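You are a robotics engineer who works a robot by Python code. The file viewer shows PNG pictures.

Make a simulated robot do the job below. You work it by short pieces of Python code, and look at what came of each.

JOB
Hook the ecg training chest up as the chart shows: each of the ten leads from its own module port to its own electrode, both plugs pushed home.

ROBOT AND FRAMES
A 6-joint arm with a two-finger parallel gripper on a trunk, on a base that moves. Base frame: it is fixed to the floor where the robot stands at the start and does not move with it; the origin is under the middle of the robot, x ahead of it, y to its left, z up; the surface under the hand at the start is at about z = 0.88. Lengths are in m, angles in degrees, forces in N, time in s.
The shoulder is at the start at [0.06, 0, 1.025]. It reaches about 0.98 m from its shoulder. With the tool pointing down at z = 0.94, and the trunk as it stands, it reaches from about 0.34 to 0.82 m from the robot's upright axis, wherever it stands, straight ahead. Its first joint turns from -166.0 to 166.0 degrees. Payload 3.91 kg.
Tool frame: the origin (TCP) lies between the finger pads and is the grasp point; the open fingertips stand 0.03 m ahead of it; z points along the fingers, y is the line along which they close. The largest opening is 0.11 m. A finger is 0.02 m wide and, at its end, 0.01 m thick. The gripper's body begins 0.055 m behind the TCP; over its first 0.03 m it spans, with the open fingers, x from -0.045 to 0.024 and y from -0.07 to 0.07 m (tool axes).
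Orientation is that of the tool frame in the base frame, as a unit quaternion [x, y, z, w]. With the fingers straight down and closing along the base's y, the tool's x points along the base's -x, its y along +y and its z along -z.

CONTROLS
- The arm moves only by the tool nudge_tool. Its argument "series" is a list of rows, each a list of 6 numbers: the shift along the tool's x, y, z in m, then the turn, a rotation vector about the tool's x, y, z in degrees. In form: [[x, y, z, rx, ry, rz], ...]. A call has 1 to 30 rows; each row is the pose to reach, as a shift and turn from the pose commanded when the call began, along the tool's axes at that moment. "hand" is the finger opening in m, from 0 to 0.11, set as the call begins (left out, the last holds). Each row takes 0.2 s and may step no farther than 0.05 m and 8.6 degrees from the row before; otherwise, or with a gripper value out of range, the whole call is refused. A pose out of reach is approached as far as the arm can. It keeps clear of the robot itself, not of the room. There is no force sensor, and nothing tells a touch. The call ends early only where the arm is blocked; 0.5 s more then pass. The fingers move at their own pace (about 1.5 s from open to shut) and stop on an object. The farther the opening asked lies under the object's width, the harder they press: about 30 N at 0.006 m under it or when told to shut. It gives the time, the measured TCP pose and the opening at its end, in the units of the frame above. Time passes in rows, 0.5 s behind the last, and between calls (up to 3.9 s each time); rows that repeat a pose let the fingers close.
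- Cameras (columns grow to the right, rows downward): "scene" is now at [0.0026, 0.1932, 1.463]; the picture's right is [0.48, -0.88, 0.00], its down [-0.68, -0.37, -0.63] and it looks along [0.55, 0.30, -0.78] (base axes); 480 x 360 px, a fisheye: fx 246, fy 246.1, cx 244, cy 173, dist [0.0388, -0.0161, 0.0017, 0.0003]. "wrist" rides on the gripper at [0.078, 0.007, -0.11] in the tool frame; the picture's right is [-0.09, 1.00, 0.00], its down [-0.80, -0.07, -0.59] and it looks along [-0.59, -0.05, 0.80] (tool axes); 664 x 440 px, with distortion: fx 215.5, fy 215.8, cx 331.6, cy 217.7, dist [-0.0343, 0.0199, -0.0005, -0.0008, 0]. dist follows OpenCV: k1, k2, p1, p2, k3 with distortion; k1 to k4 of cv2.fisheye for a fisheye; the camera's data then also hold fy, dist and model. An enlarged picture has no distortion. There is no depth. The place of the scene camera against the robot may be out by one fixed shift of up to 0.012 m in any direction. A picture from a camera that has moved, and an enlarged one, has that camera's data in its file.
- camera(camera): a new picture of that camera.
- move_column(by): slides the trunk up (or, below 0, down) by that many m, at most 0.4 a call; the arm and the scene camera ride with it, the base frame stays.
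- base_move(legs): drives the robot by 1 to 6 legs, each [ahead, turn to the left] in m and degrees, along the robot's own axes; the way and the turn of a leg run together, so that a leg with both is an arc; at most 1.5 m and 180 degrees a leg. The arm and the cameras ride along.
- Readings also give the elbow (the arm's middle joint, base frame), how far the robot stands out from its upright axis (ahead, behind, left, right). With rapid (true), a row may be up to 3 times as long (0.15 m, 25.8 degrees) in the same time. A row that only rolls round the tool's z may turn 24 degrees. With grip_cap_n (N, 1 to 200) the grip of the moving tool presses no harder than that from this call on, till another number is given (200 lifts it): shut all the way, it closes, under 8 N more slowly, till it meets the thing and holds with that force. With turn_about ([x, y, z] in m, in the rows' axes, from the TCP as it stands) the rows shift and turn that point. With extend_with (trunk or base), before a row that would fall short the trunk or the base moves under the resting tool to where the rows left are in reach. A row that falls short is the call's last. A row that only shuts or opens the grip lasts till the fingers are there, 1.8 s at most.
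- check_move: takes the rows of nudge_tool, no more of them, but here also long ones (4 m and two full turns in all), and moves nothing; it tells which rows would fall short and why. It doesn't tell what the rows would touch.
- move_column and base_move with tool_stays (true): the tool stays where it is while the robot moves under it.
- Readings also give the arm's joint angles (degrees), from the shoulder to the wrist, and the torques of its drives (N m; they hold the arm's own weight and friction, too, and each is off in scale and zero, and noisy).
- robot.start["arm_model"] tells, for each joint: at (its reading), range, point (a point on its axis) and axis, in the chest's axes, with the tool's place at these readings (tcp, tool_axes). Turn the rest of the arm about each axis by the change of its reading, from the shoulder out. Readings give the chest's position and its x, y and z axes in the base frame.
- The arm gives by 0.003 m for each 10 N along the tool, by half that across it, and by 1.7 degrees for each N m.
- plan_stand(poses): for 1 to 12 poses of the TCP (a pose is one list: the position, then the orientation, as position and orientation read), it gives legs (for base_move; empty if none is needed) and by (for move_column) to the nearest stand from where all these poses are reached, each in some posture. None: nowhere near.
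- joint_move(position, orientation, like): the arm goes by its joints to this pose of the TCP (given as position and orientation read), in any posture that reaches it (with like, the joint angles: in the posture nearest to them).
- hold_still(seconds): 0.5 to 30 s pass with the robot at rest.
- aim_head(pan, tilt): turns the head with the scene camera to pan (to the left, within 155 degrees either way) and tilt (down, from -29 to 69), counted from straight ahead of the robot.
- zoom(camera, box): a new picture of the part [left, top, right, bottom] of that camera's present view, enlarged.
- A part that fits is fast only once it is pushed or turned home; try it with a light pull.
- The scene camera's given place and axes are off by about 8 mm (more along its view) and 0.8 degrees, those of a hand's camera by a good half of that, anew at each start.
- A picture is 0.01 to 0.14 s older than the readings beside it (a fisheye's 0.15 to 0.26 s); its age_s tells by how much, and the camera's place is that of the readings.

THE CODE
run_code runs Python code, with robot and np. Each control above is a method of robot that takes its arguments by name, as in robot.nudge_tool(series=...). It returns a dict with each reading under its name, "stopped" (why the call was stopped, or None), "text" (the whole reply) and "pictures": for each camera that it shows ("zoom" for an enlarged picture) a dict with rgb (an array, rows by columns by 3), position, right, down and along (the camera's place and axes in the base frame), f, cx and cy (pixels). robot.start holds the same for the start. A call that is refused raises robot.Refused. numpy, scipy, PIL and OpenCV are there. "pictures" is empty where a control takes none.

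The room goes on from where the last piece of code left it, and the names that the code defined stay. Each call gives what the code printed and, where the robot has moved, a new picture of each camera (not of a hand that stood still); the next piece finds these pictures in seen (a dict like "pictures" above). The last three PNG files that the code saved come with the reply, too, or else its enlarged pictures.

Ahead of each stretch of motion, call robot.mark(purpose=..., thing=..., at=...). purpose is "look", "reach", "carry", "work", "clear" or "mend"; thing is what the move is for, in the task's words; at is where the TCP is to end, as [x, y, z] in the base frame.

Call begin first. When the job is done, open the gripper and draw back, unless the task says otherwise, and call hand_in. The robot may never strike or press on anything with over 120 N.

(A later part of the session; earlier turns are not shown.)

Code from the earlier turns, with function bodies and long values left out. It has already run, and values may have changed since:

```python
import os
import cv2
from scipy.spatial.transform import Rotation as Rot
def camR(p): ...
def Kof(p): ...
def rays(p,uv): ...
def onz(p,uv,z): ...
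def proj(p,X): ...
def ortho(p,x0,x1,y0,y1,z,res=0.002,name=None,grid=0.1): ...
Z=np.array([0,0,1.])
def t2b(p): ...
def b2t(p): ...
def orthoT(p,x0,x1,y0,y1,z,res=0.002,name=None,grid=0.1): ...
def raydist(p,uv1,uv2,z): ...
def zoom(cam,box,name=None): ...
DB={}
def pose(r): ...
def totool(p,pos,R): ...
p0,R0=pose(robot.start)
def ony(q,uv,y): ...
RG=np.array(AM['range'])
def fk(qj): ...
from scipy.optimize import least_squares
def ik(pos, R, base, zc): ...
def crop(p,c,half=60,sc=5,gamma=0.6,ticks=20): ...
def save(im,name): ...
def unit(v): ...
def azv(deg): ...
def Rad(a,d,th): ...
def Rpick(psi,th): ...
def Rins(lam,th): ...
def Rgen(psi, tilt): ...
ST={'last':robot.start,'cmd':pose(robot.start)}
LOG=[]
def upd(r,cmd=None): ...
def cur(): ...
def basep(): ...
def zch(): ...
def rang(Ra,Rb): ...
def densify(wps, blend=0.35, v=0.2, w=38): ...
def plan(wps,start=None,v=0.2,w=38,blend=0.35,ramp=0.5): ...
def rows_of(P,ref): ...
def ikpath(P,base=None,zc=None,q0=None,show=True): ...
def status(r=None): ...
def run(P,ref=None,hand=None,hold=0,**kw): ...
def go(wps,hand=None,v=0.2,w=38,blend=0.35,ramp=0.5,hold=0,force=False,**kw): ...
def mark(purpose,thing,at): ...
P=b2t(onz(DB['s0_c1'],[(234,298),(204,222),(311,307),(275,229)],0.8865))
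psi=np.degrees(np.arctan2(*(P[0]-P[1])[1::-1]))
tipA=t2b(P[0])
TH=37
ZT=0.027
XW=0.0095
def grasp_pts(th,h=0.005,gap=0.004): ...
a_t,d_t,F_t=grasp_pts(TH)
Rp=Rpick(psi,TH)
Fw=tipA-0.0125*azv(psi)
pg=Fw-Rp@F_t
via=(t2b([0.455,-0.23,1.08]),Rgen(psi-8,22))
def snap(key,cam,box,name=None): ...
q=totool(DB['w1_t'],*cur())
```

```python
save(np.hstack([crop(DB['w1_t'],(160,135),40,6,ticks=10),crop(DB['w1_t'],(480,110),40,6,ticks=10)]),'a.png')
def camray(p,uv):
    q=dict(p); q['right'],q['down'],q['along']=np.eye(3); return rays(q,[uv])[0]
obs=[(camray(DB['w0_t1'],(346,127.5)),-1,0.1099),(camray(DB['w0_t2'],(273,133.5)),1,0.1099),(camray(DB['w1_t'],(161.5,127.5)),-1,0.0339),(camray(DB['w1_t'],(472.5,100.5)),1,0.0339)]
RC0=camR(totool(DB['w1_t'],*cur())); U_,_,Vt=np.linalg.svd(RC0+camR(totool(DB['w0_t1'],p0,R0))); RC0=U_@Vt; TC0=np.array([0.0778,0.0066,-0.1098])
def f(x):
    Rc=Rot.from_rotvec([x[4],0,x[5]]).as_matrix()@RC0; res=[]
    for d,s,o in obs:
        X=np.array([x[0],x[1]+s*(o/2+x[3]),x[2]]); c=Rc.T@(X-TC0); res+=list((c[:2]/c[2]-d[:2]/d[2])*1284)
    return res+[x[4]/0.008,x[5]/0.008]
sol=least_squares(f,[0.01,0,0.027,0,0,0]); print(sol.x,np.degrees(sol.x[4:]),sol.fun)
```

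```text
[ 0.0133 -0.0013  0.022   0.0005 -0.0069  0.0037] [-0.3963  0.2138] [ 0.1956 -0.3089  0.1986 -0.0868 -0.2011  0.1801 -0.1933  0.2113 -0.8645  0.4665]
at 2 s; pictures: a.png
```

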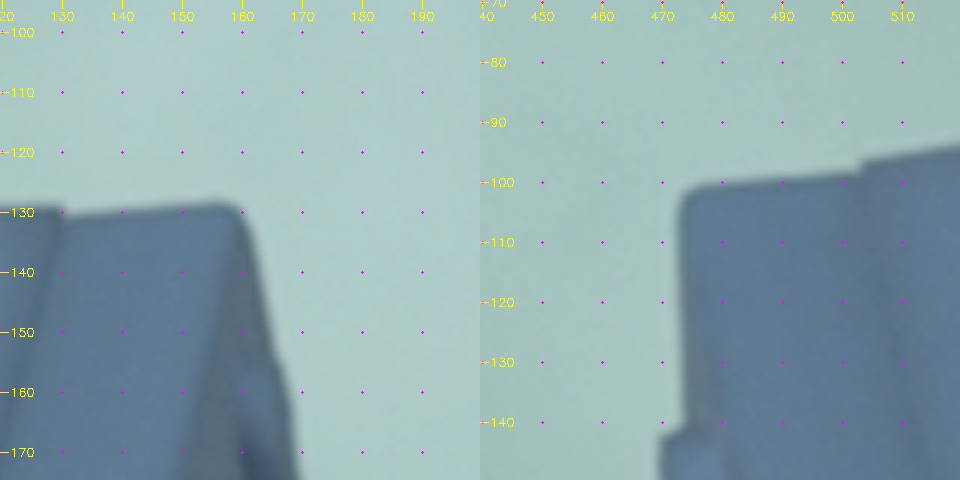

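```python
snap('w1_t2','wrist',[275,200,385,273])
r=go([(pg+[0,0,0.045],Rp)])
snap('w2_c1','wrist',[275,165,385,238],'a.png')
snap('s2_grip','scene',[385,155,445,215],'b.png')
```

```text
rows 7 ok True Dmax 0.684 end [  4.  54.  67. -19. 109. -21.] min [  4.  21.  67. -19.  88. -21.] max [  4.  54.  93.  -6. 109. -14.] step 7.5
t 4.1 stop None tcpT [ 0.5094 -0.3028  0.9491] err(mm,T) [-0.8 -0.1 -1.2] rot err [ 0.13 -0.    0.02] open 0.0339 zc 1.0245 q [3.7, 53.5, 0.0, 67.8, -19.5, 108.3, -20.9] tau [0.6, -29.39, -0.02, -6.55, -0.28, 0.8, -0.02]
at 4 s; pictures: scene, wrist, a.png, b.png
```

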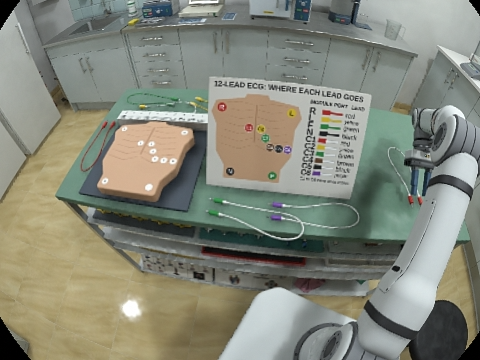

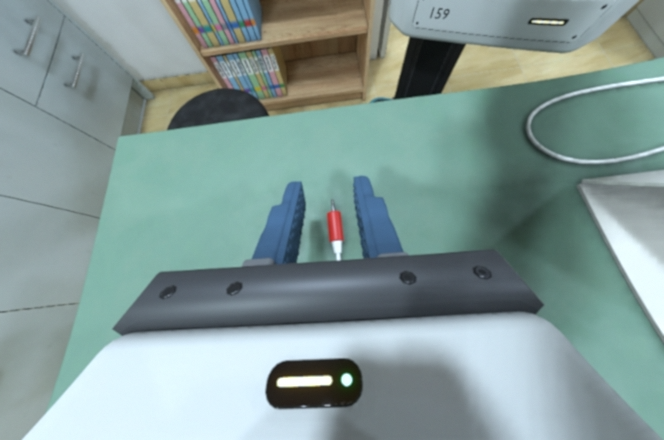

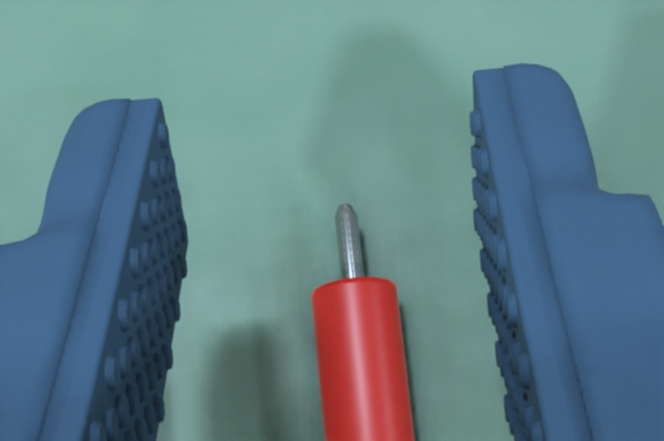

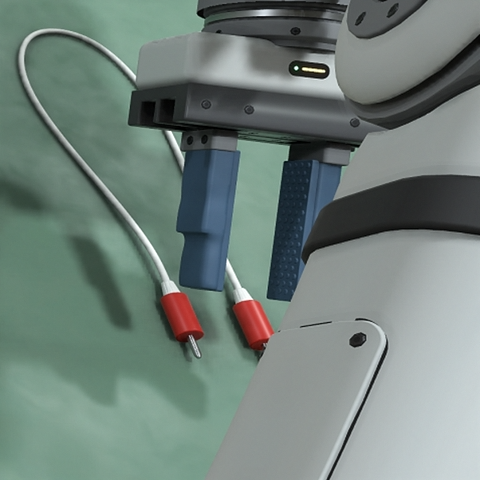

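```python
snap('w2_c1b','wrist',[280,190,390,263]); snap('w2_tc','wrist',[65,100,175,173]); snap('w2_cc','wrist',[520,140,630,213])
snap('s2_tc','scene',[440,210,480,250]); snap('s2_cc','scene',[320,165,380,225]); snap('s2_ch','scene',[300,130,360,190])
def montage(items,name,cols=3):
    ims=list(items); h=max(i.shape[0] for i in ims); w=max(i.shape[1] for i in ims)
    rows=int(np.ceil(len(ims)/cols)); o=np.zeros((rows*h,cols*w,3),np.uint8)
    for k,i in enumerate(ims): o[(k//cols)*h:(k//cols)*h+i.shape[0],(k%cols)*w:(k%cols)*w+i.shape[1]]=i
    save(o,name)
def lab(im,t): im=im.copy(); cv2.putText(im,t,(5,im.shape[0]-8),0,0.6,(255,128,0),2); return im
montage([lab(DB[k]['rgb'],k) for k in ['w2_c1b','w2_tc','w2_cc','w1_tc']],'a.png',2)
montage([lab(DB[k]['rgb'],k) for k in ['s2_tc','s2_cc','s2_ch']],'b.png',3)
```

```text
at 4 s; pictures: a.png, b.png
```

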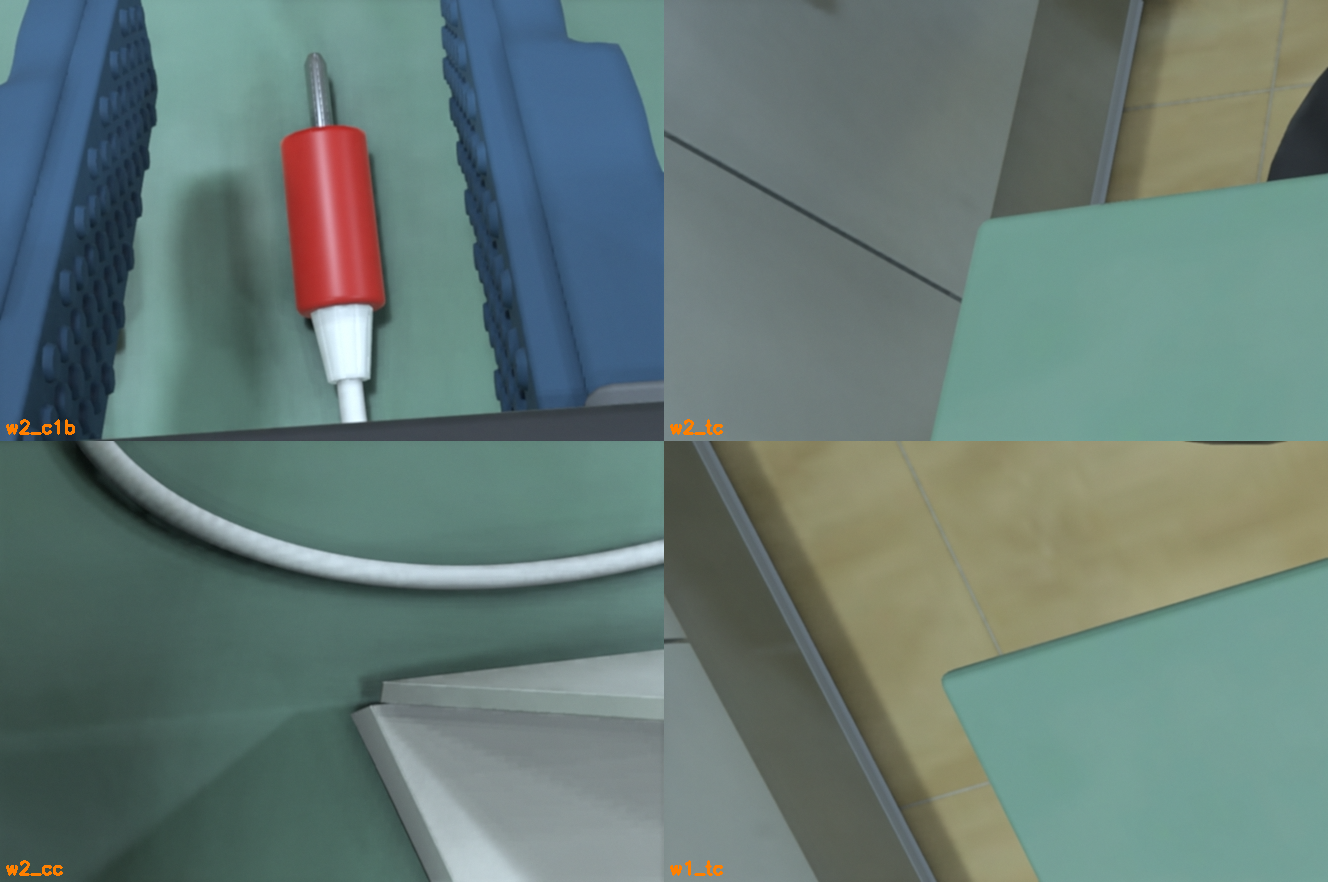

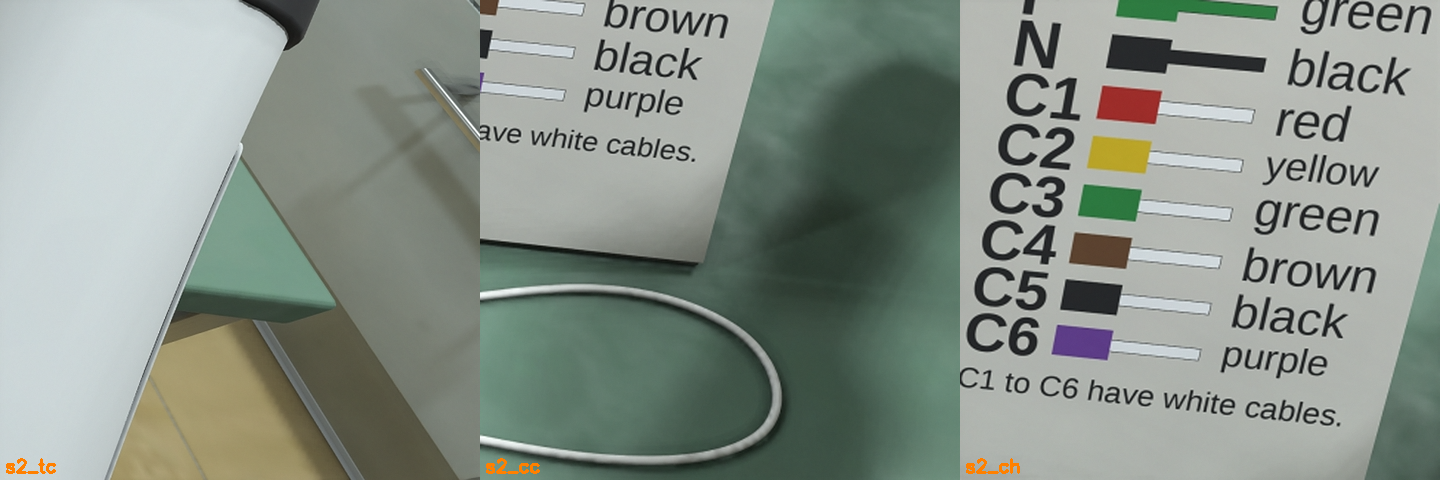

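```python
from scipy.ndimage import map_coordinates, gaussian_filter
PL=dict(rb=0.0065,Lb=0.026,Lp=0.012,rp=0.0016,Lr=0.011,r1=0.0045,r2=0.003)
def plug_samples(C,F,a,pl=None):
    pl=pl or PL; w=C-F; ax=w@a; w=w-a*ax; rho=np.linalg.norm(w); e1=w/rho; e2=np.cross(a,e1); S=[];T=[];K=[]
    def side(r0,r1,s0,s1,n,kind):
        for sg in(1,-1):
            pts=[]
            for r,s in((r0,s0),(r1,s1)):
                al=np.arccos(r/rho); pts.append(F+a*s+r*(np.cos(al)*e1+sg*np.sin(al)*e2))
            for t in np.linspace(0,1,n): S.append(pts[0]+(pts[1]-pts[0])*t); T.append(unit(pts[1]-pts[0])); K.append(kind)
    side(pl['rb'],pl['rb'],-0.002,-pl['Lb']+0.002,14,0)
    side(pl['rp'],pl['rp'],0.003,pl['Lp']-0.003,5,1)
    # rims (outline halves)
    for s,sg,kind in((0,1,2),(-pl['Lb'],-1,3)):
        facing=sg*(ax-s)>0
        v=unit(C-(F+a*s)); ca=abs(v@a); fil=0.0008
        r=pl['rb']-fil*(1-ca); ss=s-sg*fil*(1-np.sqrt(1-ca*ca))
        angs=[-62,-50,-38,38,50,62] if facing else [-60,-45,-30,-15,0,15,30,45,60]
        if kind==3 and facing: angs=[-60,-45,-30,-15,0,15,30,45,60]; facing=False; r=pl['rb']-fil; ss=s; kind=5
        for an in np.radians(angs):
            dr=(-1 if facing else 1)*np.cos(an)*e1+np.sin(an)*e2
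            S.append(F+a*ss+r*dr); T.append(np.cross(a,dr)); K.append(kind)
    v=unit(C-F); n_=unit(a-v*(a@v))
    for k in range(3): S.append(F+a*(pl['Lp']-0.0008)+n_*0.0008+e2*(k-1)*0.0002); T.append(e2); K.append(4)
    return np.array(S),np.array(T),np.array(K)
def labimg(p):
    if '_lab' not in p:
        L=cv2.cvtColor(p['rgb'],cv2.COLOR_RGB2LAB).astype(float); L[...,0]*=0.55
        p['_lab']=np.stack([gaussian_filter(L[...,i],1.0) for i in range(3)],-1)
    return p['_lab']
def edge_search(p,uv,nrm,rad):
    L=labimg(p); ts=np.arange(-rad-1,rad+1.01,0.25); X=uv[:,None,:]+nrm[:,None,:]*ts[None,:,None]
    vals=np.stack([map_coordinates(L[...,i],[X[...,1],X[...,0]],order=1,mode='nearest') for i in range(3)],-1)
    g=np.linalg.norm(vals[:,8:]-vals[:,:-8],axis=-1); tc=ts[4:-4]
    j=np.argmax(g*np.exp(-0.5*(tc/(rad*1.2))**2),1); H,W=L.shape[:2]
    ins=(uv[:,0]>3)&(uv[:,0]<W-4)&(uv[:,1]>3)&(uv[:,1]<H-4)
    return uv+nrm*tc[j][:,None], g[np.arange(len(j)),j]*ins
def fit_plug(views,F,a,zfix=None,zs=0.0003,kinds=(0,1,2,3,4,5),rads=(10,6,4,3,2.5),free=(),prior=None,mask=None,draw=None):
    F=np.array(F,float); a=unit(a); pl=dict(PL)
    for rad in rads:
        b1=unit(np.cross(a,[0.3,0.5,0.81])); b2=np.cross(a,b1); E=[]
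        for p in views:
            S,T,K=plug_samples(np.array(p['position']),F,a,pl); uv=proj(p,S); t=proj(p,S+T*1e-4)-uv; t/=np.linalg.norm(t,axis=1,keepdims=True); n=np.c_[-t[:,1],t[:,0]]
            sc=p['f']/np.linalg.norm(p['position']-F)/7000
            e,g=edge_search(p,uv,n,max(1.5,rad*min(1.0,sc*1.5))); w=np.isin(K,kinds)*np.clip(g/12,0,1)*(g>3)
            if mask is not None: w=w*mask(p,S,K)
            E.append((e,n,w,K))
        def unpack(x):
            pl2=dict(pl)
            for i,k in enumerate(free): pl2[k]=pl[k]+x[5+i]*1e-3
            return F+x[:3]*1e-3, unit(a+(b1*x[3]+b2*x[4])*0.02), pl2
        def f(x):
            F2,a2,pl2=unpack(x); res=[]
            for p,(e,n,w,K) in zip(views,E):
                S,_,K2=plug_samples(np.array(p['position']),F2,a2,pl2)
                if len(S)!=len(e): S=plug_samples(np.array(p['position']),F,a,pl2)[0]+(F2-F)
                res.append(((proj(p,S)-e)*n).sum(1)*w)
            if zfix is not None: res.append([(F2[2]-zfix)/zs,(F2[2]-a2[2]*0.026-zfix)/zs])
            if prior is not None: res.append(prior(F2,a2))
            res.append(x*0.02)
            return np.concatenate(res)
        s=least_squares(f,np.zeros(5+len(free)),loss='cauchy',f_scale=max(0.8,rad/4)); F,a,pl=unpack(s.x)
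    n=sum(len(e[0]) for e in E); wv=np.concatenate([e[2] for e in E]); rr=np.abs(s.fun[:n][wv>0.3])
    info=dict(med=round(float(np.median(rr)),2),inl=int((rr<1).sum()),n=len(rr),**{k:round(pl[k],5) for k in free})
    if draw:
        ims=[]
        for p,(e,n_,w,K) in zip(views,E):
            S,_,_=plug_samples(np.array(p['position']),F,a,pl); uv=proj(p,S); c=uv.mean(0); half=int(max(30,np.abs(uv-c).max()*1.45)); sc=max(1,int(round(240/half)))
            im=crop(p,c,half,sc,0.8,ticks=50); x0=int(round(c[0]))-half; y0=int(round(c[1]))-half
            for q_,ww in zip(uv,w): cv2.circle(im,(int(round((q_[0]-x0)*sc+(sc-1)/2)),int(round((q_[1]-y0)*sc+(sc-1)/2))),1,(0,255,255) if ww>0.3 else (255,128,0),-1)
            ims.append(im)
        if isinstance(draw,list): draw+=ims
        else: montage(ims,draw,3)
    return F,a,info
def init_plug(p,tip,rel,z):
    P=onz(p,[tip,rel],z); a=unit(P[0]-P[1]); return (P[0]+P[1])/2+a*(PL['Lb']+PL['Lr']-PL['Lp'])/2,a
ims=[]; PO={}
for nm,k,tip,rel in [('redA','w2_c1b',(314,52),(350,380)),('redA','s0_c1',(234,298),(204,222)),('redB','s0_c1',(311,307),(275,229)),('purA','w0_c6',(351,102),(191,188)),('purB','w0_c6',(376,243),(227,317)),('purA','w1_c6',(483,121),(232,189)),('purB','w1_c6',(467,321),(226,383)),('purA','s0_c6',(42,238),(163,252)),('purB','s0_c6',(51,156),(167,168))]:
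    F,a=init_plug(DB[k],tip,rel,0.8865); F,a,info=fit_plug([DB[k]],F,a,zfix=0.8865,zs=0.00002,free=('rb','Lb','Lp'),draw=ims); print(nm,k,b2t(F),b2t(a),info); PO[nm,k]=(F,a,info)
montage(ims,'a.png',3)
```

```text
redA w2_c1b [ 0.4893 -0.3045  0.8865] [-0.9997 -0.0227  0.    ] {'med': 0.23, 'inl': 58, 'n': 59, 'rb': np.float64(0.00662), 'Lb': np.float64(0.02745), 'Lp': np.float64(0.01427)}
redA s0_c1 [ 0.4797 -0.3015  0.8865] [-1.     0.001 -0.   ] {'med': 0.03, 'inl': 51, 'n': 56, 'rb': np.float64(0.00634), 'Lb': np.float64(0.02639), 'Lp': np.float64(0.01261)}
redB s0_c1 [ 0.4797 -0.3411  0.8865] [-1.      0.0029 -0.    ] {'med': 0.03, 'inl': 51, 'n': 56, 'rb': np.float64(0.00632), 'Lb': np.float64(0.02634), 'Lp': np.float64(0.0124)}
purA w0_c6 [0.3916 0.1449 0.8865] [-0.0049  1.     -0.    ] {'med': 0.06, 'inl': 59, 'n': 59, 'rb': np.float64(0.00645), 'Lb': np.float64(0.027), 'Lp': np.float64(0.01347)}
purB w0_c6 [0.4321 0.1444 0.8865] [-0.0085  1.     -0.    ] {'med': 0.07, 'inl': 58, 'n': 58, 'rb': np.float64(0.00648), 'Lb': np.float64(0.02695), 'Lp': np.float64(0.01352)}
purA w1_c6 [0.3919 0.1508 0.8865] [ 0.0068  1.     -0.    ] {'med': 0.16, 'inl': 54, 'n': 54, 'rb': np.float64(0.00654), 'Lb': np.float64(0.02562), 'Lp': np.float64(0.01342)}
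purB w1_c6 [0.4326 0.1506 0.8865] [ 0.0071  1.     -0.    ] {'med': 0.02, 'inl': 54, 'n': 54, 'rb': np.float64(0.00649), 'Lb': np.float64(0.02551), 'Lp': np.float64(0.01336)}
purA s0_c6 [0.3934 0.1478 0.8865] [0.0387 0.9993 0.    ] {'med': 0.05, 'inl': 55, 'n': 56, 'rb': np.float64(0.00639), 'Lb': np.float64(0.02626), 'Lp': np.float64(0.01358)}
purB s0_c6 [0.4337 0.1469 0.8865] [0.0311 0.9995 0.    ] {'med': 0.04, 'inl': 56, 'n': 56, 'rb': np.float64(0.00643), 'Lb': np.float64(0.02629), 'Lp': np.float64(0.01385)}
Traceback (most recent call last):
  File "code17", line 81, in <module>
    montage(ims,'a.png',3)
    ~~~~~~~^^^^^^^^^^^^^^^
  File "code16", line 5, in montage
    ims=list(items); h=max(i.shape[0] for i in ims); w=max(i.shape[1] for i in ims)
                       ~~~^^^^^^^^^^^^^^^^^^^^^^^^^
ValueError: max() iterable argument is empty
at 4 s; pictures: none, as the robot has not moved
```

```python
montage([crop(DB['s2_grip'],(215,285),30,7,ticks=10),crop(DB['s2_grip'],(280,292),30,7,ticks=10),crop(DB['s1_grip'],(42,365),30,7,ticks=10),crop(DB['s1_grip'],(115,380),30,7,ticks=10),crop(DB['s0_grip'],(38,332),30,7,ticks=10),crop(DB['s0_grip'],(298,428),30,7,ticks=10)],'a.png',3)
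montage([crop(DB['w2_tc'],(320,222),30,7,1,ticks=10),crop(DB['w1_tc'],(282,238),30,7,1,ticks=10),crop(DB['w2_cc'],(378,250),30,7,1,ticks=10),crop(DB['w1_cc'],(228,288),30,7,1,ticks=10),crop(DB['s2_cc'],(222,262),30,7,1,ticks=10),crop(DB['s2_tc'],(330,300),30,7,1,ticks=10)],'b.png',3)
```

```text
at 4 s; pictures: a.png, b.png
```

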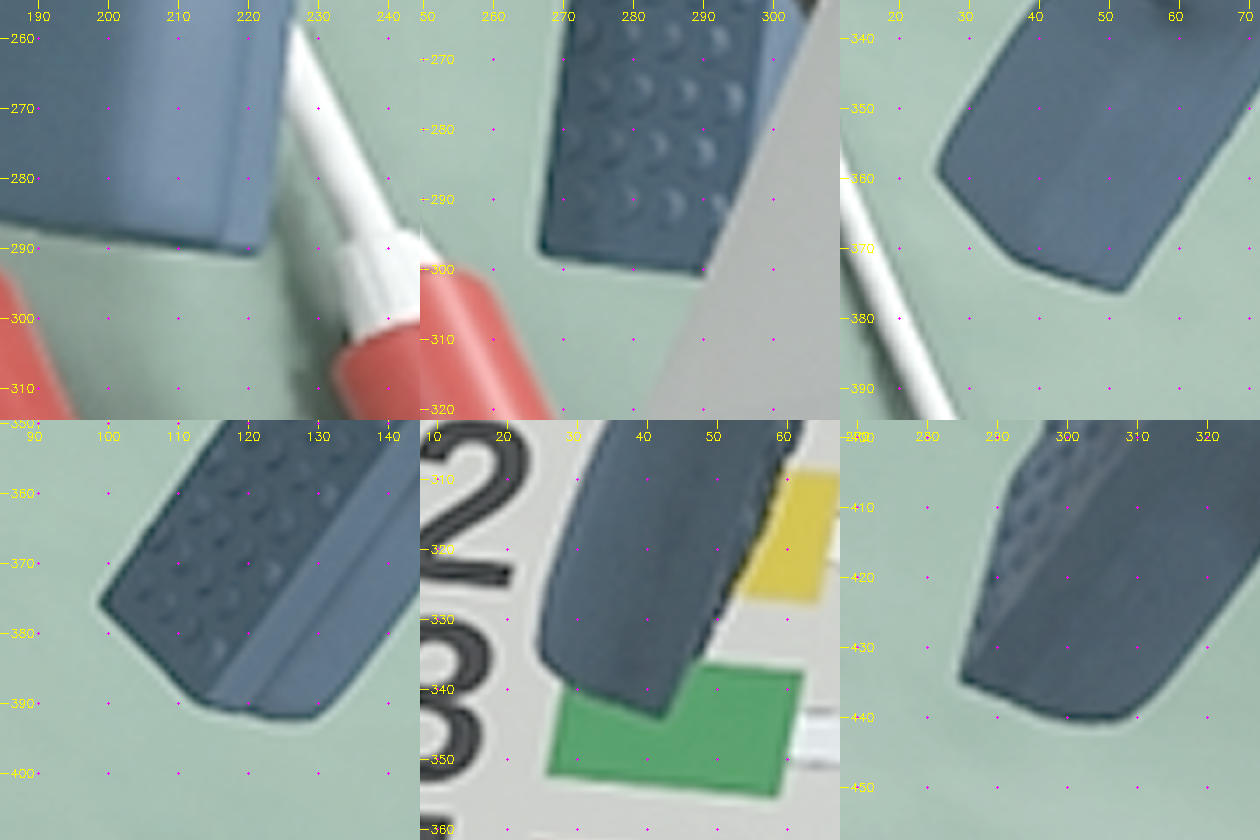

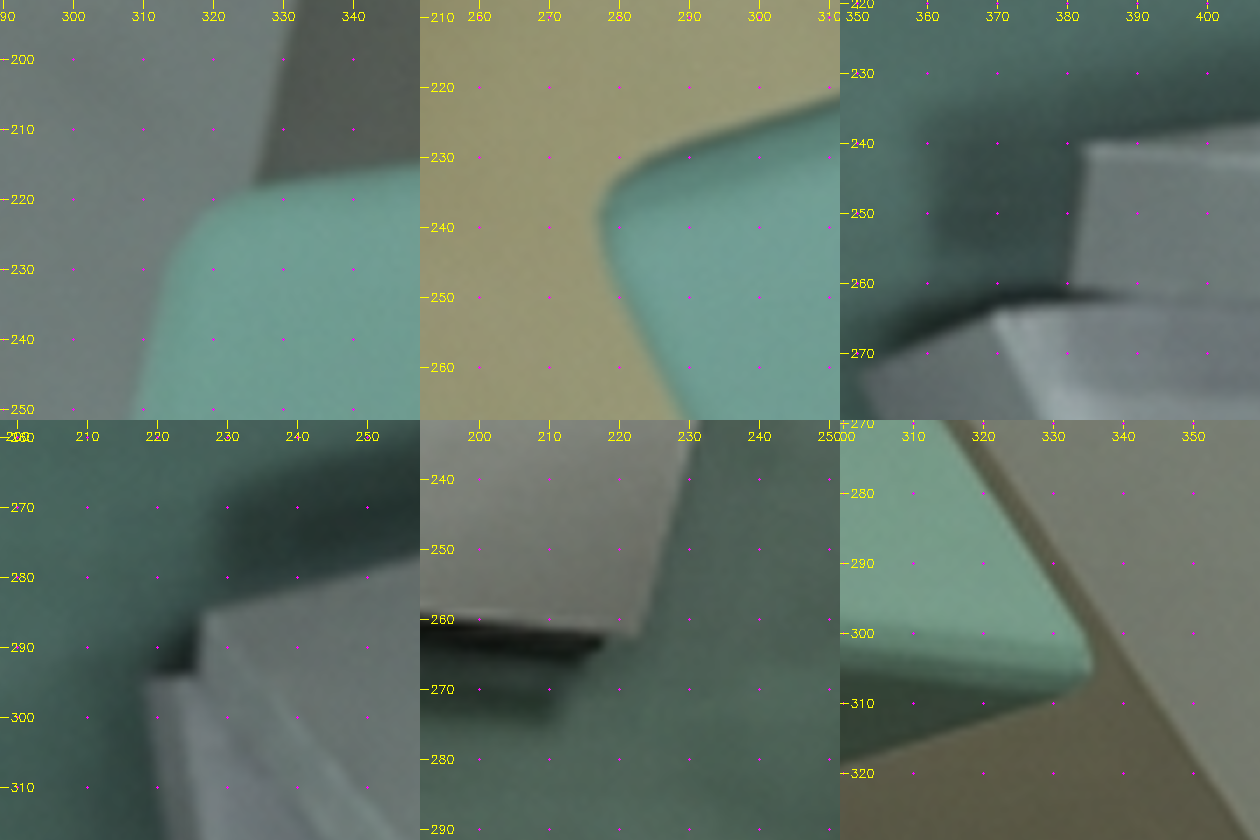

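```python
import inspect
src_fit=None
_old=fit_plug
class DL(list):
    def __bool__(self): return True
OBS=[]   # (key, landmark, uv, sigma px)
def add(k,nm,uv,s=0.7): OBS.append((k,nm,np.array(uv,float),s))
def subpix(k,uv,w=5):
    g=cv2.cvtColor(DB[k]['rgb'],cv2.COLOR_RGB2GRAY); c=np.array([[uv]],np.float32)
    cv2.cornerSubPix(g,c,(w,w),(-1,-1),(3,50,0.01)); c=c[0,0]
    return c if np.linalg.norm(c-uv)<3.5 else np.array(uv,float)
for k,d,off in [('w1_ch',dict(brBL=(1051,635),brTR=(1001,698),brBR=(943,660),grBL=(1148,694),grTL=(1216,735),grTR=(1096,763),grBR=(1032,720),bkBL=(963,583),bkBR=(863,606)),(664,441)),
            ('w0_f2',dict(brBL=(66,163),brTR=(28,202),brBR=(21,177),grBL=(80,199),grTL=(89,225),grTR=(42,240),grBR=(34,213),bkBL=(52,128),bkBR=(9,141)),(0,0)),
            ('s2_ch',dict(brTR=(1132,238),brBR=(1127,269),brBL=(1069,264),grTL=(1083,185),grTR=(1141,190),grBR=(1137,221),grBL=(1078,216),bkBL=(1060,310),bkBR=(1118,315)),(960,0))]:
    for nm,uv in d.items(): add(k,nm,subpix(k,np.array(uv,float)-off,4),1.0)
for (nm,k),(F,a,info) in PO.items():
    add(k,nm+'F',proj(DB[k],F)[0],0.7); add(k,nm+'B',proj(DB[k],F-a*info['Lb'])[0],0.7)
add('w2_cc','cc',(382.8,240)); add('w1_cc','cc',(226.3,285)); add('s2_cc','cc',(222.6,262.5)); add('w2_tc','tc',(315.5,219.8),2); add('w1_tc','tc',(274,232.5),2)
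for k,sx,sy,uv in [('s2_grip',1,1,(221.8,291.5)),('s2_grip',-1,-1,(266.3,298)),('s1_grip',1,1,(52.5,376.8)),('s1_grip',-1,-1,(98.5,375.8)),('s1_grip',1,-1,(113,390.3)),('s0_grip',1,1,(42.6,344.6)),('s0_grip',1,-1,(284.3,435.2)),('w0_t1',1,-1,(346,127.5)),('w0_t1',-1,-1,(396.5,266)),('w0_t2',1,1,(273,133.5)),('w0_t2',-1,1,(253,279)),('w1_t',1,-1,(161.5,127.5)),('w1_t',1,1,(472.5,100.5))]:
    add(k,('fin',sx,sy),uv,0.7)
for k in ['w0_t1','w1_t','w2_c1']:
    q=totool(DB[k],*DB[k]['tool']); print(k,q['position'],np.degrees(Rot.from_matrix(camR(q)@RC0.T).as_rotvec()))
for k in ['s0_c1','s1_grip','s2_grip']: print(DB[k]['position'],DB[k]['along'],DB[k]['right'])
def orth(M): u,_,v=np.linalg.svd(M); return u@v
def stopid(p): return tuple(np.round(p['tool'][0],4))
def sid(p): return tuple(np.round(np.r_[p['position'],p['along']],4))
def withcam(p,C,Rc):
    q=dict(p); q['position']=C; q['right'],q['down'],q['along']=Rc.T; return q
def BA(obs,sp=0.0003,sr=0.08,sps=0.0015,srs=0.12,verbose=True,extra=None):
    lms=sorted({o[1] for o in obs if not isinstance(o[1],tuple)})
    stops=sorted({stopid(DB[o[0]]) for o in obs if DB[o[0]]['cam']=='wrist' or isinstance(o[1],tuple)})
    sst=sorted({sid(DB[o[0]]) for o in obs if DB[o[0]]['cam']=='scene'})
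    X0={}
    for nm in list(lms):
        oo=[o for o in obs if o[1]==nm]; A=np.zeros((3,3)); b=np.zeros(3)
        for k,_,uv,s in oo:
            d=rays(DB[k],[uv])[0]; M=np.eye(3)-np.outer(d,d); A+=M; b+=M@DB[k]['position']
        if np.linalg.eigvalsh(A)[0]<0.002: lms.remove(nm); continue
        X0[nm]=np.linalg.solve(A,b)
    obs=[o for o in obs if isinstance(o[1],tuple) or o[1] in X0]
    n0=15; n1=n0+6*len(stops); n2=n1+6*len(sst); li={nm:n2+3*i for i,nm in enumerate(lms)}
    x0=np.zeros(n2+3*len(lms)); x0[12:15]=[9.5,25,0.5]
    for nm in lms: x0[li[nm]:li[nm]+3]=X0[nm]*1000
    rv=lambda v:Rot.from_rotvec(np.radians(v)).as_matrix()
    def toolof(p,x):
        i=n0+6*stops.index(stopid(p)); return p['tool'][0]+x[i:i+3]/1000, rv(x[i+3:i+6])@p['tool'][1]
    def camof(p,x):
        if p['cam']=='wrist':
            tp,tR=toolof(p,x); return withcam(p,tp+tR@(TC0+x[0:3]/1000),tR@rv(x[3:6])@RC0)
        i=n1+6*sst.index(sid(p)); Rc=orth(camR(p))
        return withcam(p,p['position']+Rc@x[6:9]/1000+x[i:i+3]/1000,rv(x[i+3:i+6])@Rc@rv(x[9:12]))
    keys=sorted({o[0] for o in obs})
    def f(x):
        cams={k:camof(DB[k],x) for k in keys}; res=[]
        for k,nm,uv,s in obs:
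            if isinstance(nm,tuple):
                tp,tR=toolof(DB[k],x); X=tp+tR@np.array([nm[1]*x[12]/1000,nm[2]*(DB[k]['open']/2+x[14]/1000),x[13]/1000])
            else: X=x[li[nm]:li[nm]+3]/1000
            res.append((proj(cams[k],X)[0]-uv)/s)
        res+=[x[0:3]/4,x[3:6]/0.4,x[6:9]/10,x[9:12]/0.7,[(x[13]-28)/4]]
        res.append((x[n0:n1].reshape(-1,6)/([sp*1000]*3+[sr]*3)).ravel()); res.append((x[n1:n2].reshape(-1,6)/([sps*1000]*3+[srs]*3)).ravel())
        if extra: res.append(extra({nm:x[li[nm]:li[nm]+3]/1000 for nm in lms}))
        return np.concatenate(res)
    s=least_squares(f,x0,loss='soft_l1',f_scale=2.0,x_scale='jac',max_nfev=60); x=s.x
    sd=np.sqrt(np.diag(np.linalg.pinv(s.jac.T@s.jac)))
    out=dict(x=x,sd=sd,L={nm:x[li[nm]:li[nm]+3]/1000 for nm in lms},Lsd={nm:sd[li[nm]:li[nm]+3] for nm in lms},camof=lambda p:camof(p,x),toolof=lambda p:toolof(p,x))
    if verbose:
        print('wrist',x[:6].round(2),sd[:6].round(2)); print('scene',x[6:12].round(2),sd[6:12].round(2)); print('finger',x[12:15].round(2),sd[12:15].round(2))
        print('stops',x[n0:n1].reshape(-1,6).round(2)); print('sst',x[n1:n2].reshape(-1,6).round(2))
        r=s.fun[:2*len(obs)].reshape(-1,2); print('rms',np.sqrt((r**2).mean()))
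        for o,e in zip(obs,r):
            if np.abs(e).max()>2.2: print('  big',o[0],o[1],(e*o[3]).round(1))
    return out
B=BA(OBS)
for nm in B['L']: print(nm,b2t(B['L'][nm]),B['Lsd'][nm].round(2))
```

```text
w0_t1 [ 0.0776  0.0063 -0.1097] [-0.0544  0.0224  0.0406]
w1_t [ 0.0779  0.0067 -0.1099] [ 0.0544 -0.0224 -0.0407]
w2_c1 [ 0.0775  0.0066 -0.1105] [ 0.1962  0.0376 -0.0333]
[0.0026 0.1932 1.463 ] [ 0.5512  0.3009 -0.7782] [ 0.4792 -0.8777  0.    ]
[0.0031 0.1933 1.4629] [ 0.5509  0.3009 -0.7785] [ 0.4792 -0.8777 -0.0001]
[0.0029 0.1931 1.463 ] [ 0.551   0.301  -0.7783] [ 0.4792 -0.8777 -0.0002]
wrist [-3.44  1.26  7.24 -0.46 -0.12  0.26] [0.45 0.36 1.04 0.11 0.18 0.07]
scene [ 1.37 -3.56  9.43 -0.2   0.14 -0.54] [1.62 2.37 1.94 0.24 0.14 0.13]
finger [ 9.53 29.24  0.55] [0.06 1.13 0.08]
stops [[ 0.06  0.09  0.    0.03 -0.03 -0.04]
 [ 0.02 -0.26 -0.01 -0.07  0.    0.04]
 [-0.09  0.15  0.01  0.02  0.01  0.02]]
sst [[ 0.33  0.18 -0.42 -0.06 -0.    0.06]
 [-0.43  0.1   0.02  0.06  0.03 -0.06]
 [ 0.27 -0.22  0.29 -0.01 -0.02  0.01]]
rms 0.5458807735332692
  big w0_f2 bkBR [-0.6  2.7]
bkBL [0.5201 0.0447 0.9564] [0.69 0.64 1.17]
bkBR [0.5204 0.0241 0.956 ] [0.69 0.63 1.17]
brBL [0.5294 0.0447 0.9726] [0.67 0.63 1.19]
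brBR [0.5296 0.0238 0.9726] [0.66 0.6  1.18]
brTR [0.5356 0.0238 0.983 ] [0.65 0.59 1.19]
cc [ 0.4809 -0.0815  0.8856] [0.83 0.55 0.87]
grBL [0.5387 0.0448 0.9887] [0.64 0.62 1.21]
grBR [0.5389 0.0239 0.9887] [0.64 0.59 1.2 ]
grTL [0.5447 0.0448 0.9992] [0.63 0.61 1.23]
grTR [0.545  0.0239 0.9992] [0.63 0.59 1.21]
purAB [0.3964 0.1188 0.8885] [0.78 0.67 1.13]
purAF [0.3967 0.1451 0.8875] [0.8  0.72 1.18]
purBB [0.436  0.1182 0.8888] [0.79 0.7  1.18]
purBF [0.4365 0.1445 0.8876] [0.8  0.74 1.22]
redAB [ 0.5143 -0.3011  0.8878] [0.91 0.44 1.64]
redAF [ 0.4881 -0.3014  0.8878] [0.94 0.45 1.49]
tc [ 0.3656 -0.5406  0.8769] [1.   2.14 1.46]
at 4 s; pictures: none, as the robot has not moved
```

```python
rv=lambda v:Rot.from_rotvec(np.radians(v)).as_matrix()
CAL={}
def setcal(B):
    global ZT,XW
    x=B['x']; CAL.update(TC=TC0+x[:3]/1000,RC=rv(x[3:6])@RC0,st=x[6:9]/1000,sR=rv(x[9:12])); ZT=x[13]/1000; XW=x[12]/1000
setcal(B)
def cal(p):
    if p['cam']=='wrist':
        tp,tR=p['tool']; q=withcam(p,tp+tR@CAL['TC'],tR@CAL['RC'])
    else:
        Rc=orth(camR(p)); q=withcam(p,p['position']+Rc@CAL['st'],Rc@CAL['sR'])
    return q
def caltool(p): return withcam(p,CAL['TC'],CAL['RC'])
PL.update(rb=0.0064,Lb=0.026,Lp=0.0135)
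ims=DL()
w=cal(DB['w2_c1b']); F,a=init_plug(w,(314,52),(350,380),0.8878)
for zf in [0.886,0.8878,0.890]:
    F1,a1_,info=fit_plug([w],F,a,zfix=zf,zs=0.00002,free=('rb','Lb','Lp'),draw=ims); print(zf,b2t(F1),b2t(a1_),info)
montage(ims,'a.png',3)
for nm,k in [('purA','w0_c6'),('purB','w0_c6')]:
    F0,a0,_=PO[nm,k]; w=cal(DB[k]); uv=proj(DB[k],[F0+a0*0.0135,F0-a0*0.037]); F0,a0=init_plug(w,uv[0],uv[1],0.888)
    F1,a1_,info=fit_plug([w],F0,a0,zfix=0.888,zs=0.00002,free=('rb','Lb','Lp')); print(nm,b2t(F1),b2t(a1_),info)
```

```text
0.886 [ 0.4875 -0.3016  0.886 ] [-1.     -0.0099  0.    ] {'med': 0.23, 'inl': 57, 'n': 59, 'rb': np.float64(0.00637), 'Lb': np.float64(0.02644), 'Lp': np.float64(0.0137)}
0.8878 [ 0.4881 -0.3015  0.8878] [-1.   -0.01  0.  ] {'med': 0.2, 'inl': 57, 'n': 59, 'rb': np.float64(0.00631), 'Lb': np.float64(0.02618), 'Lp': np.float64(0.01356)}
0.89 [ 0.4888 -0.3015  0.89  ] [-1.     -0.0097  0.    ] {'med': 0.21, 'inl': 57, 'n': 59, 'rb': np.float64(0.00623), 'Lb': np.float64(0.02587), 'Lp': np.float64(0.0134)}
purA [0.3962 0.1449 0.888 ] [-0.0001  1.     -0.    ] {'med': 0.06, 'inl': 56, 'n': 59, 'rb': np.float64(0.0063), 'Lb': np.float64(0.02646), 'Lp': np.float64(0.01321)}
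purB [0.4359 0.1444 0.888 ] [-0.0042  1.     -0.    ] {'med': 0.15, 'inl': 58, 'n': 58, 'rb': np.float64(0.00634), 'Lb': np.float64(0.02641), 'Lp': np.float64(0.01326)}
at 4 s; pictures: a.png
```

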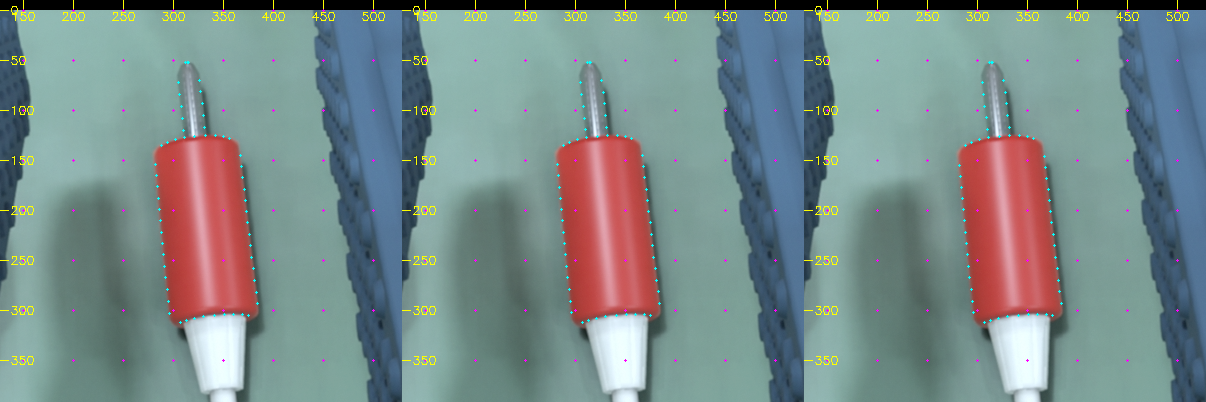

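```python
PL.update(rb=0.0063,Lb=0.0262,Lp=0.0135)
w=cal(DB['w2_c1b']); F,a=init_plug(w,(314,52),(350,380),0.8878)
Fw,aw,info=fit_plug([w],F,a,zfix=0.8878,zs=0.00002)
a_t,d_t,F_t=grasp_pts(TH); Rp=Rad(aw,-Z,TH); pg=Fw-Rp@F_t; print(b2t(pg),F_t)
r=go([(pg,Rp)],v=0.08,ramp=0.4)
p=snap('w3_c1','wrist',[280,165,390,238]); w=cal(p)
F1,a1_,info=fit_plug([w],Fw,aw,zfix=0.8878,zs=0.002,draw='a.png'); print(b2t(F1),b2t(a1_),info)
tp,tR=cur(); print('in tool',(F1-tp)@tR,a1_@tR,'corner z',(tp+tR@[-XW,0,ZT])[2])
save(p['rgb'],'b.png')
```

```text
[ 0.5212 -0.3012  0.908 ] [0.0038 0.     0.0386]
rows 5 ok True Dmax 0.689 end [  3.  58.  65. -20. 106. -21.] min [  3.  54.  65. -20. 106. -21.] max [  4.  58.  67. -20. 109. -21.] step 1.5
t 5.4 stop None tcpT [ 0.5214 -0.3015  0.9087] err(mm,T) [ 0.3 -0.3  0.7] rot err [-0.01  0.08 -0.32] open 0.0339 zc 1.0245 q [2.7, 57.9, 0.0, 65.8, -19.9, 105.8, -20.8] tau [0.85, -29.1, 0.04, -6.88, -0.21, 0.77, 0.01]
[ 0.4893 -0.3021  0.8896] [-0.9999 -0.0101  0.012 ] {'med': 0.25, 'inl': 49, 'n': 54}
in tool [ 0.004  -0.0004  0.0372] [ 0.6102 -0.0058  0.7922] corner z 0.8835123107602204
at 5 s; pictures: scene, wrist, a.png, b.png
```

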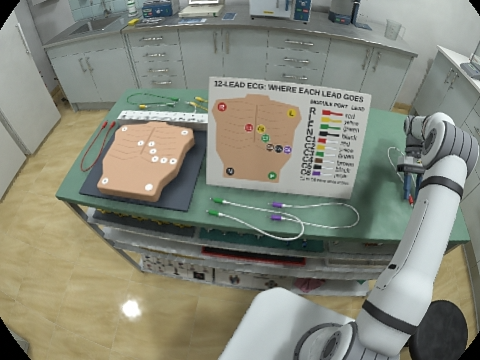

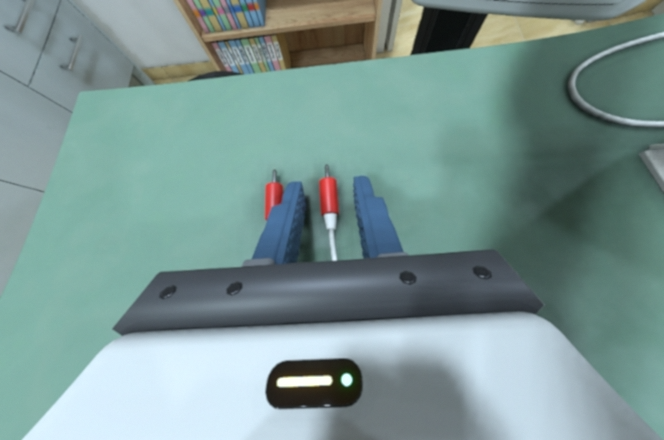

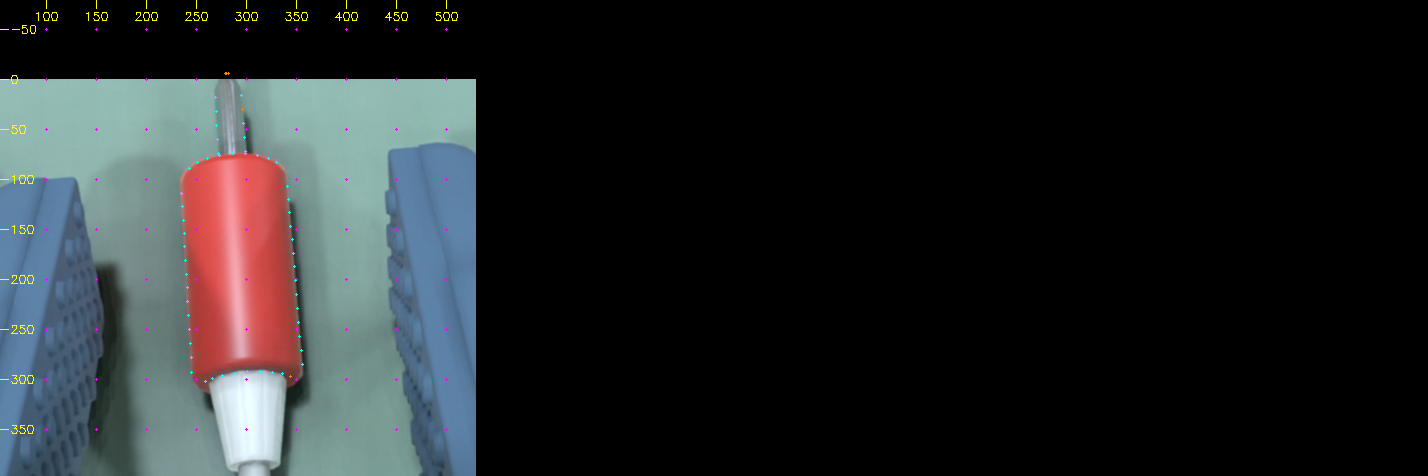

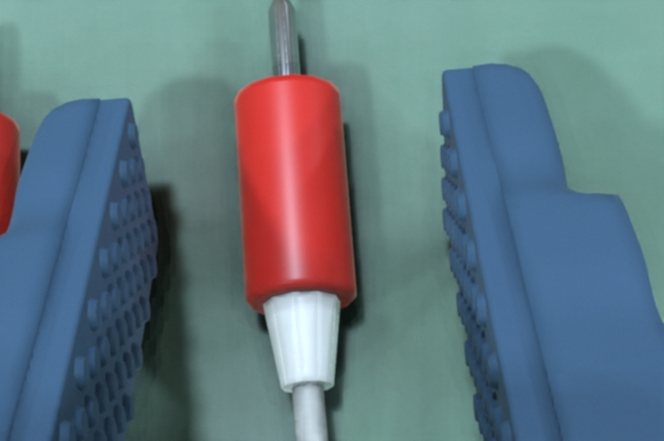

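```python
r=run([ST['cmd']],hand=0.0)
HB=[278,150,388,230]
p=snap('w4_c1','wrist',HB,'b.png'); w=caltool(p)
Fh,ah,info=fit_plug([w],F_t,a_t,draw='a.png',prior=lambda F,a:[F[1]/0.0005,a[1]/0.02]); print(Fh,ah,info,np.degrees(np.arctan2(ah[0],ah[2])),Fh@d_t-F_t@d_t,Fh@a_t-F_t@a_t)
```

```text
t 6.4 stop None tcpT [ 0.5217 -0.3016  0.9082] err(mm,T) [ 0.6 -0.4  0.2] rot err [-0.01  0.08 -0.32] open 0.0114 zc 1.0244 q [2.7, 58.0, 0.0, 65.7, -19.9, 105.8, -20.8] tau [0.61, -29.62, 0.06, -6.51, -0.25, 0.87, -0.03]
[ 0.0024 -0.0005  0.044 ] [0.738  0.0343 0.6739] {'med': 0.46, 'inl': 38, 'n': 56} 47.599544859215 0.00434830998048933 0.003445159902546284
at 6 s; pictures: scene, wrist, b.png, a.png
```

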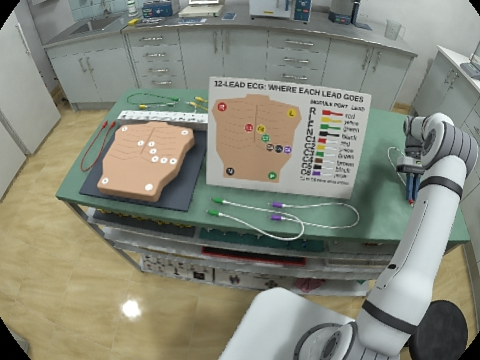

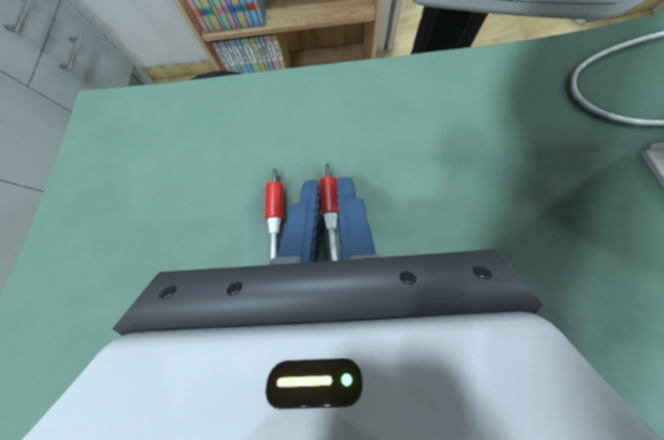

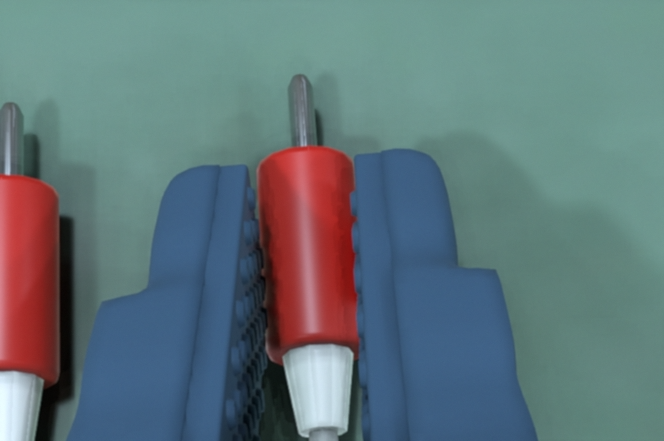

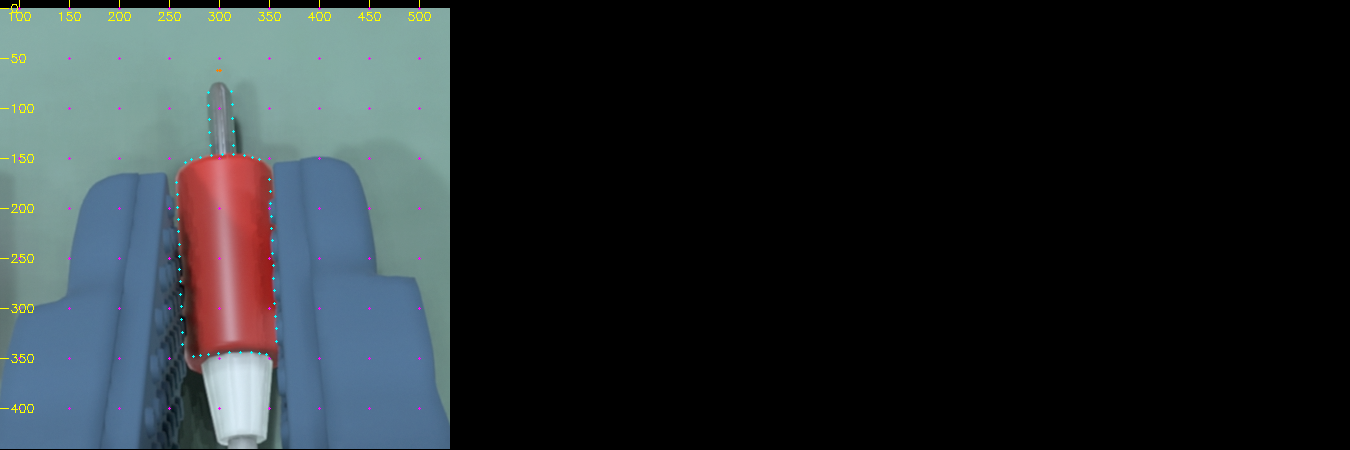

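```python
pc,Rc_=ST['cmd']
wps=[(pc+[0,0,0.05],Rc_),(t2b([0.46,-0.30,1.15]),Rgen(172,10)),(t2b([0.345,-0.19,1.33]),Rins(160,TH))]
mark('carry','C1 lead',t2b([0.43,0.41,1.48]))
r=go(wps,v=0.18)
r=upd(robot.move_column(by=0.15)); status()
for c in['scene','wrist']: save(robot.camera(camera=c)['pictures'][c]['rgb'],c+'.png')
```

```text
rows 17 ok True Dmax 0.690 end [ 15. -26. 108.  11.  63. -18.] min [  3. -26.  65. -20.  63. -23.] max [ 15.  58. 108.  11. 108. -18.] step 6.8
t 10.3 stop None tcpT [ 0.3464 -0.1879  1.3309] err(mm,T) [1.4 2.1 0.9] rot err [0.26 0.19 0.12] open 0.0114 zc 1.0244 q [14.5, -26.5, 0.0, 107.6, 10.5, 63.6, -17.3] tau [0.98, -1.52, 0.06, -8.5, 0.33, -0.61, -0.04]
t 12.7 stop None tcpT [ 0.3458 -0.1887  1.4793] err(mm,T) [0. 0. 0.] rot err [0. 0. 0.] open 0.0114 zc 1.1737 q [14.7, -26.5, 0.0, 107.7, 10.6, 63.6, -17.5] tau [0.61, -0.84, -0.15, -8.87, 0.22, -0.6, 0.01]
at 13 s; pictures: scene, wrist, scene.png, wrist.png
```

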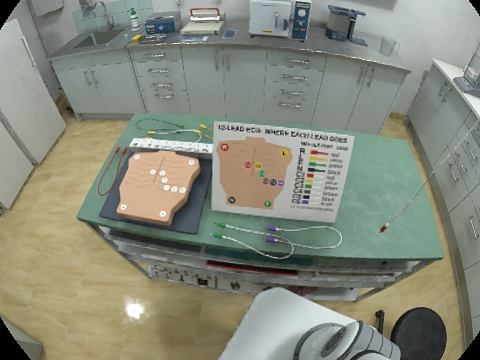

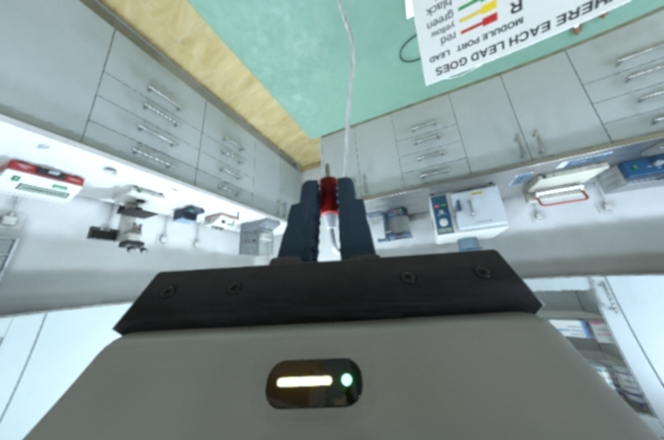

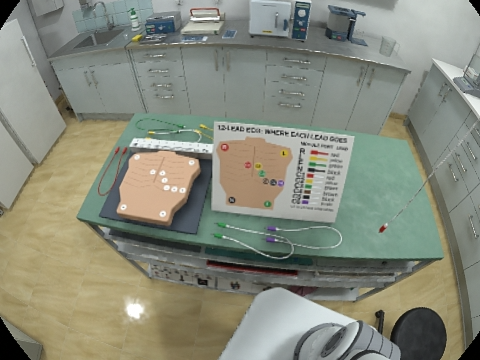

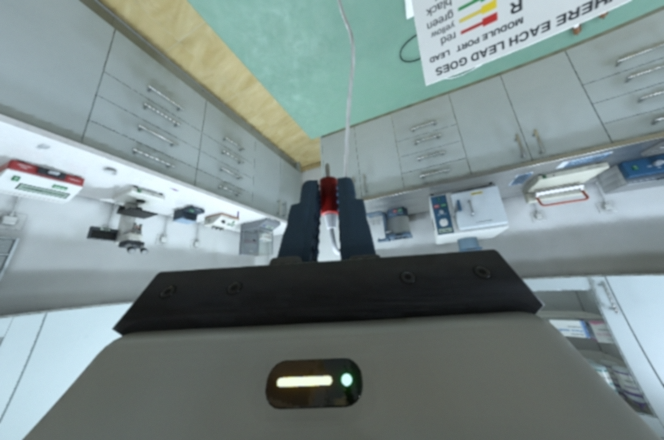

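```python
snap('w5_b1','wrist',[385,0,664,120],'a.png')
snap('w5_h','wrist',[260,150,420,265]); snap('w5_c1','wrist',HB)
snap('s5_b','scene',[360,190,420,250])
montage([DB['w5_h']['rgb'],DB['w5_c1']['rgb'],DB['s5_b']['rgb'],snap('s5_mod','scene',[120,105,230,165])['rgb']],'b.png',2)
os.remove('scene.png'); os.remove('wrist.png')
```

```text
at 14 s; pictures: a.png, b.png
```

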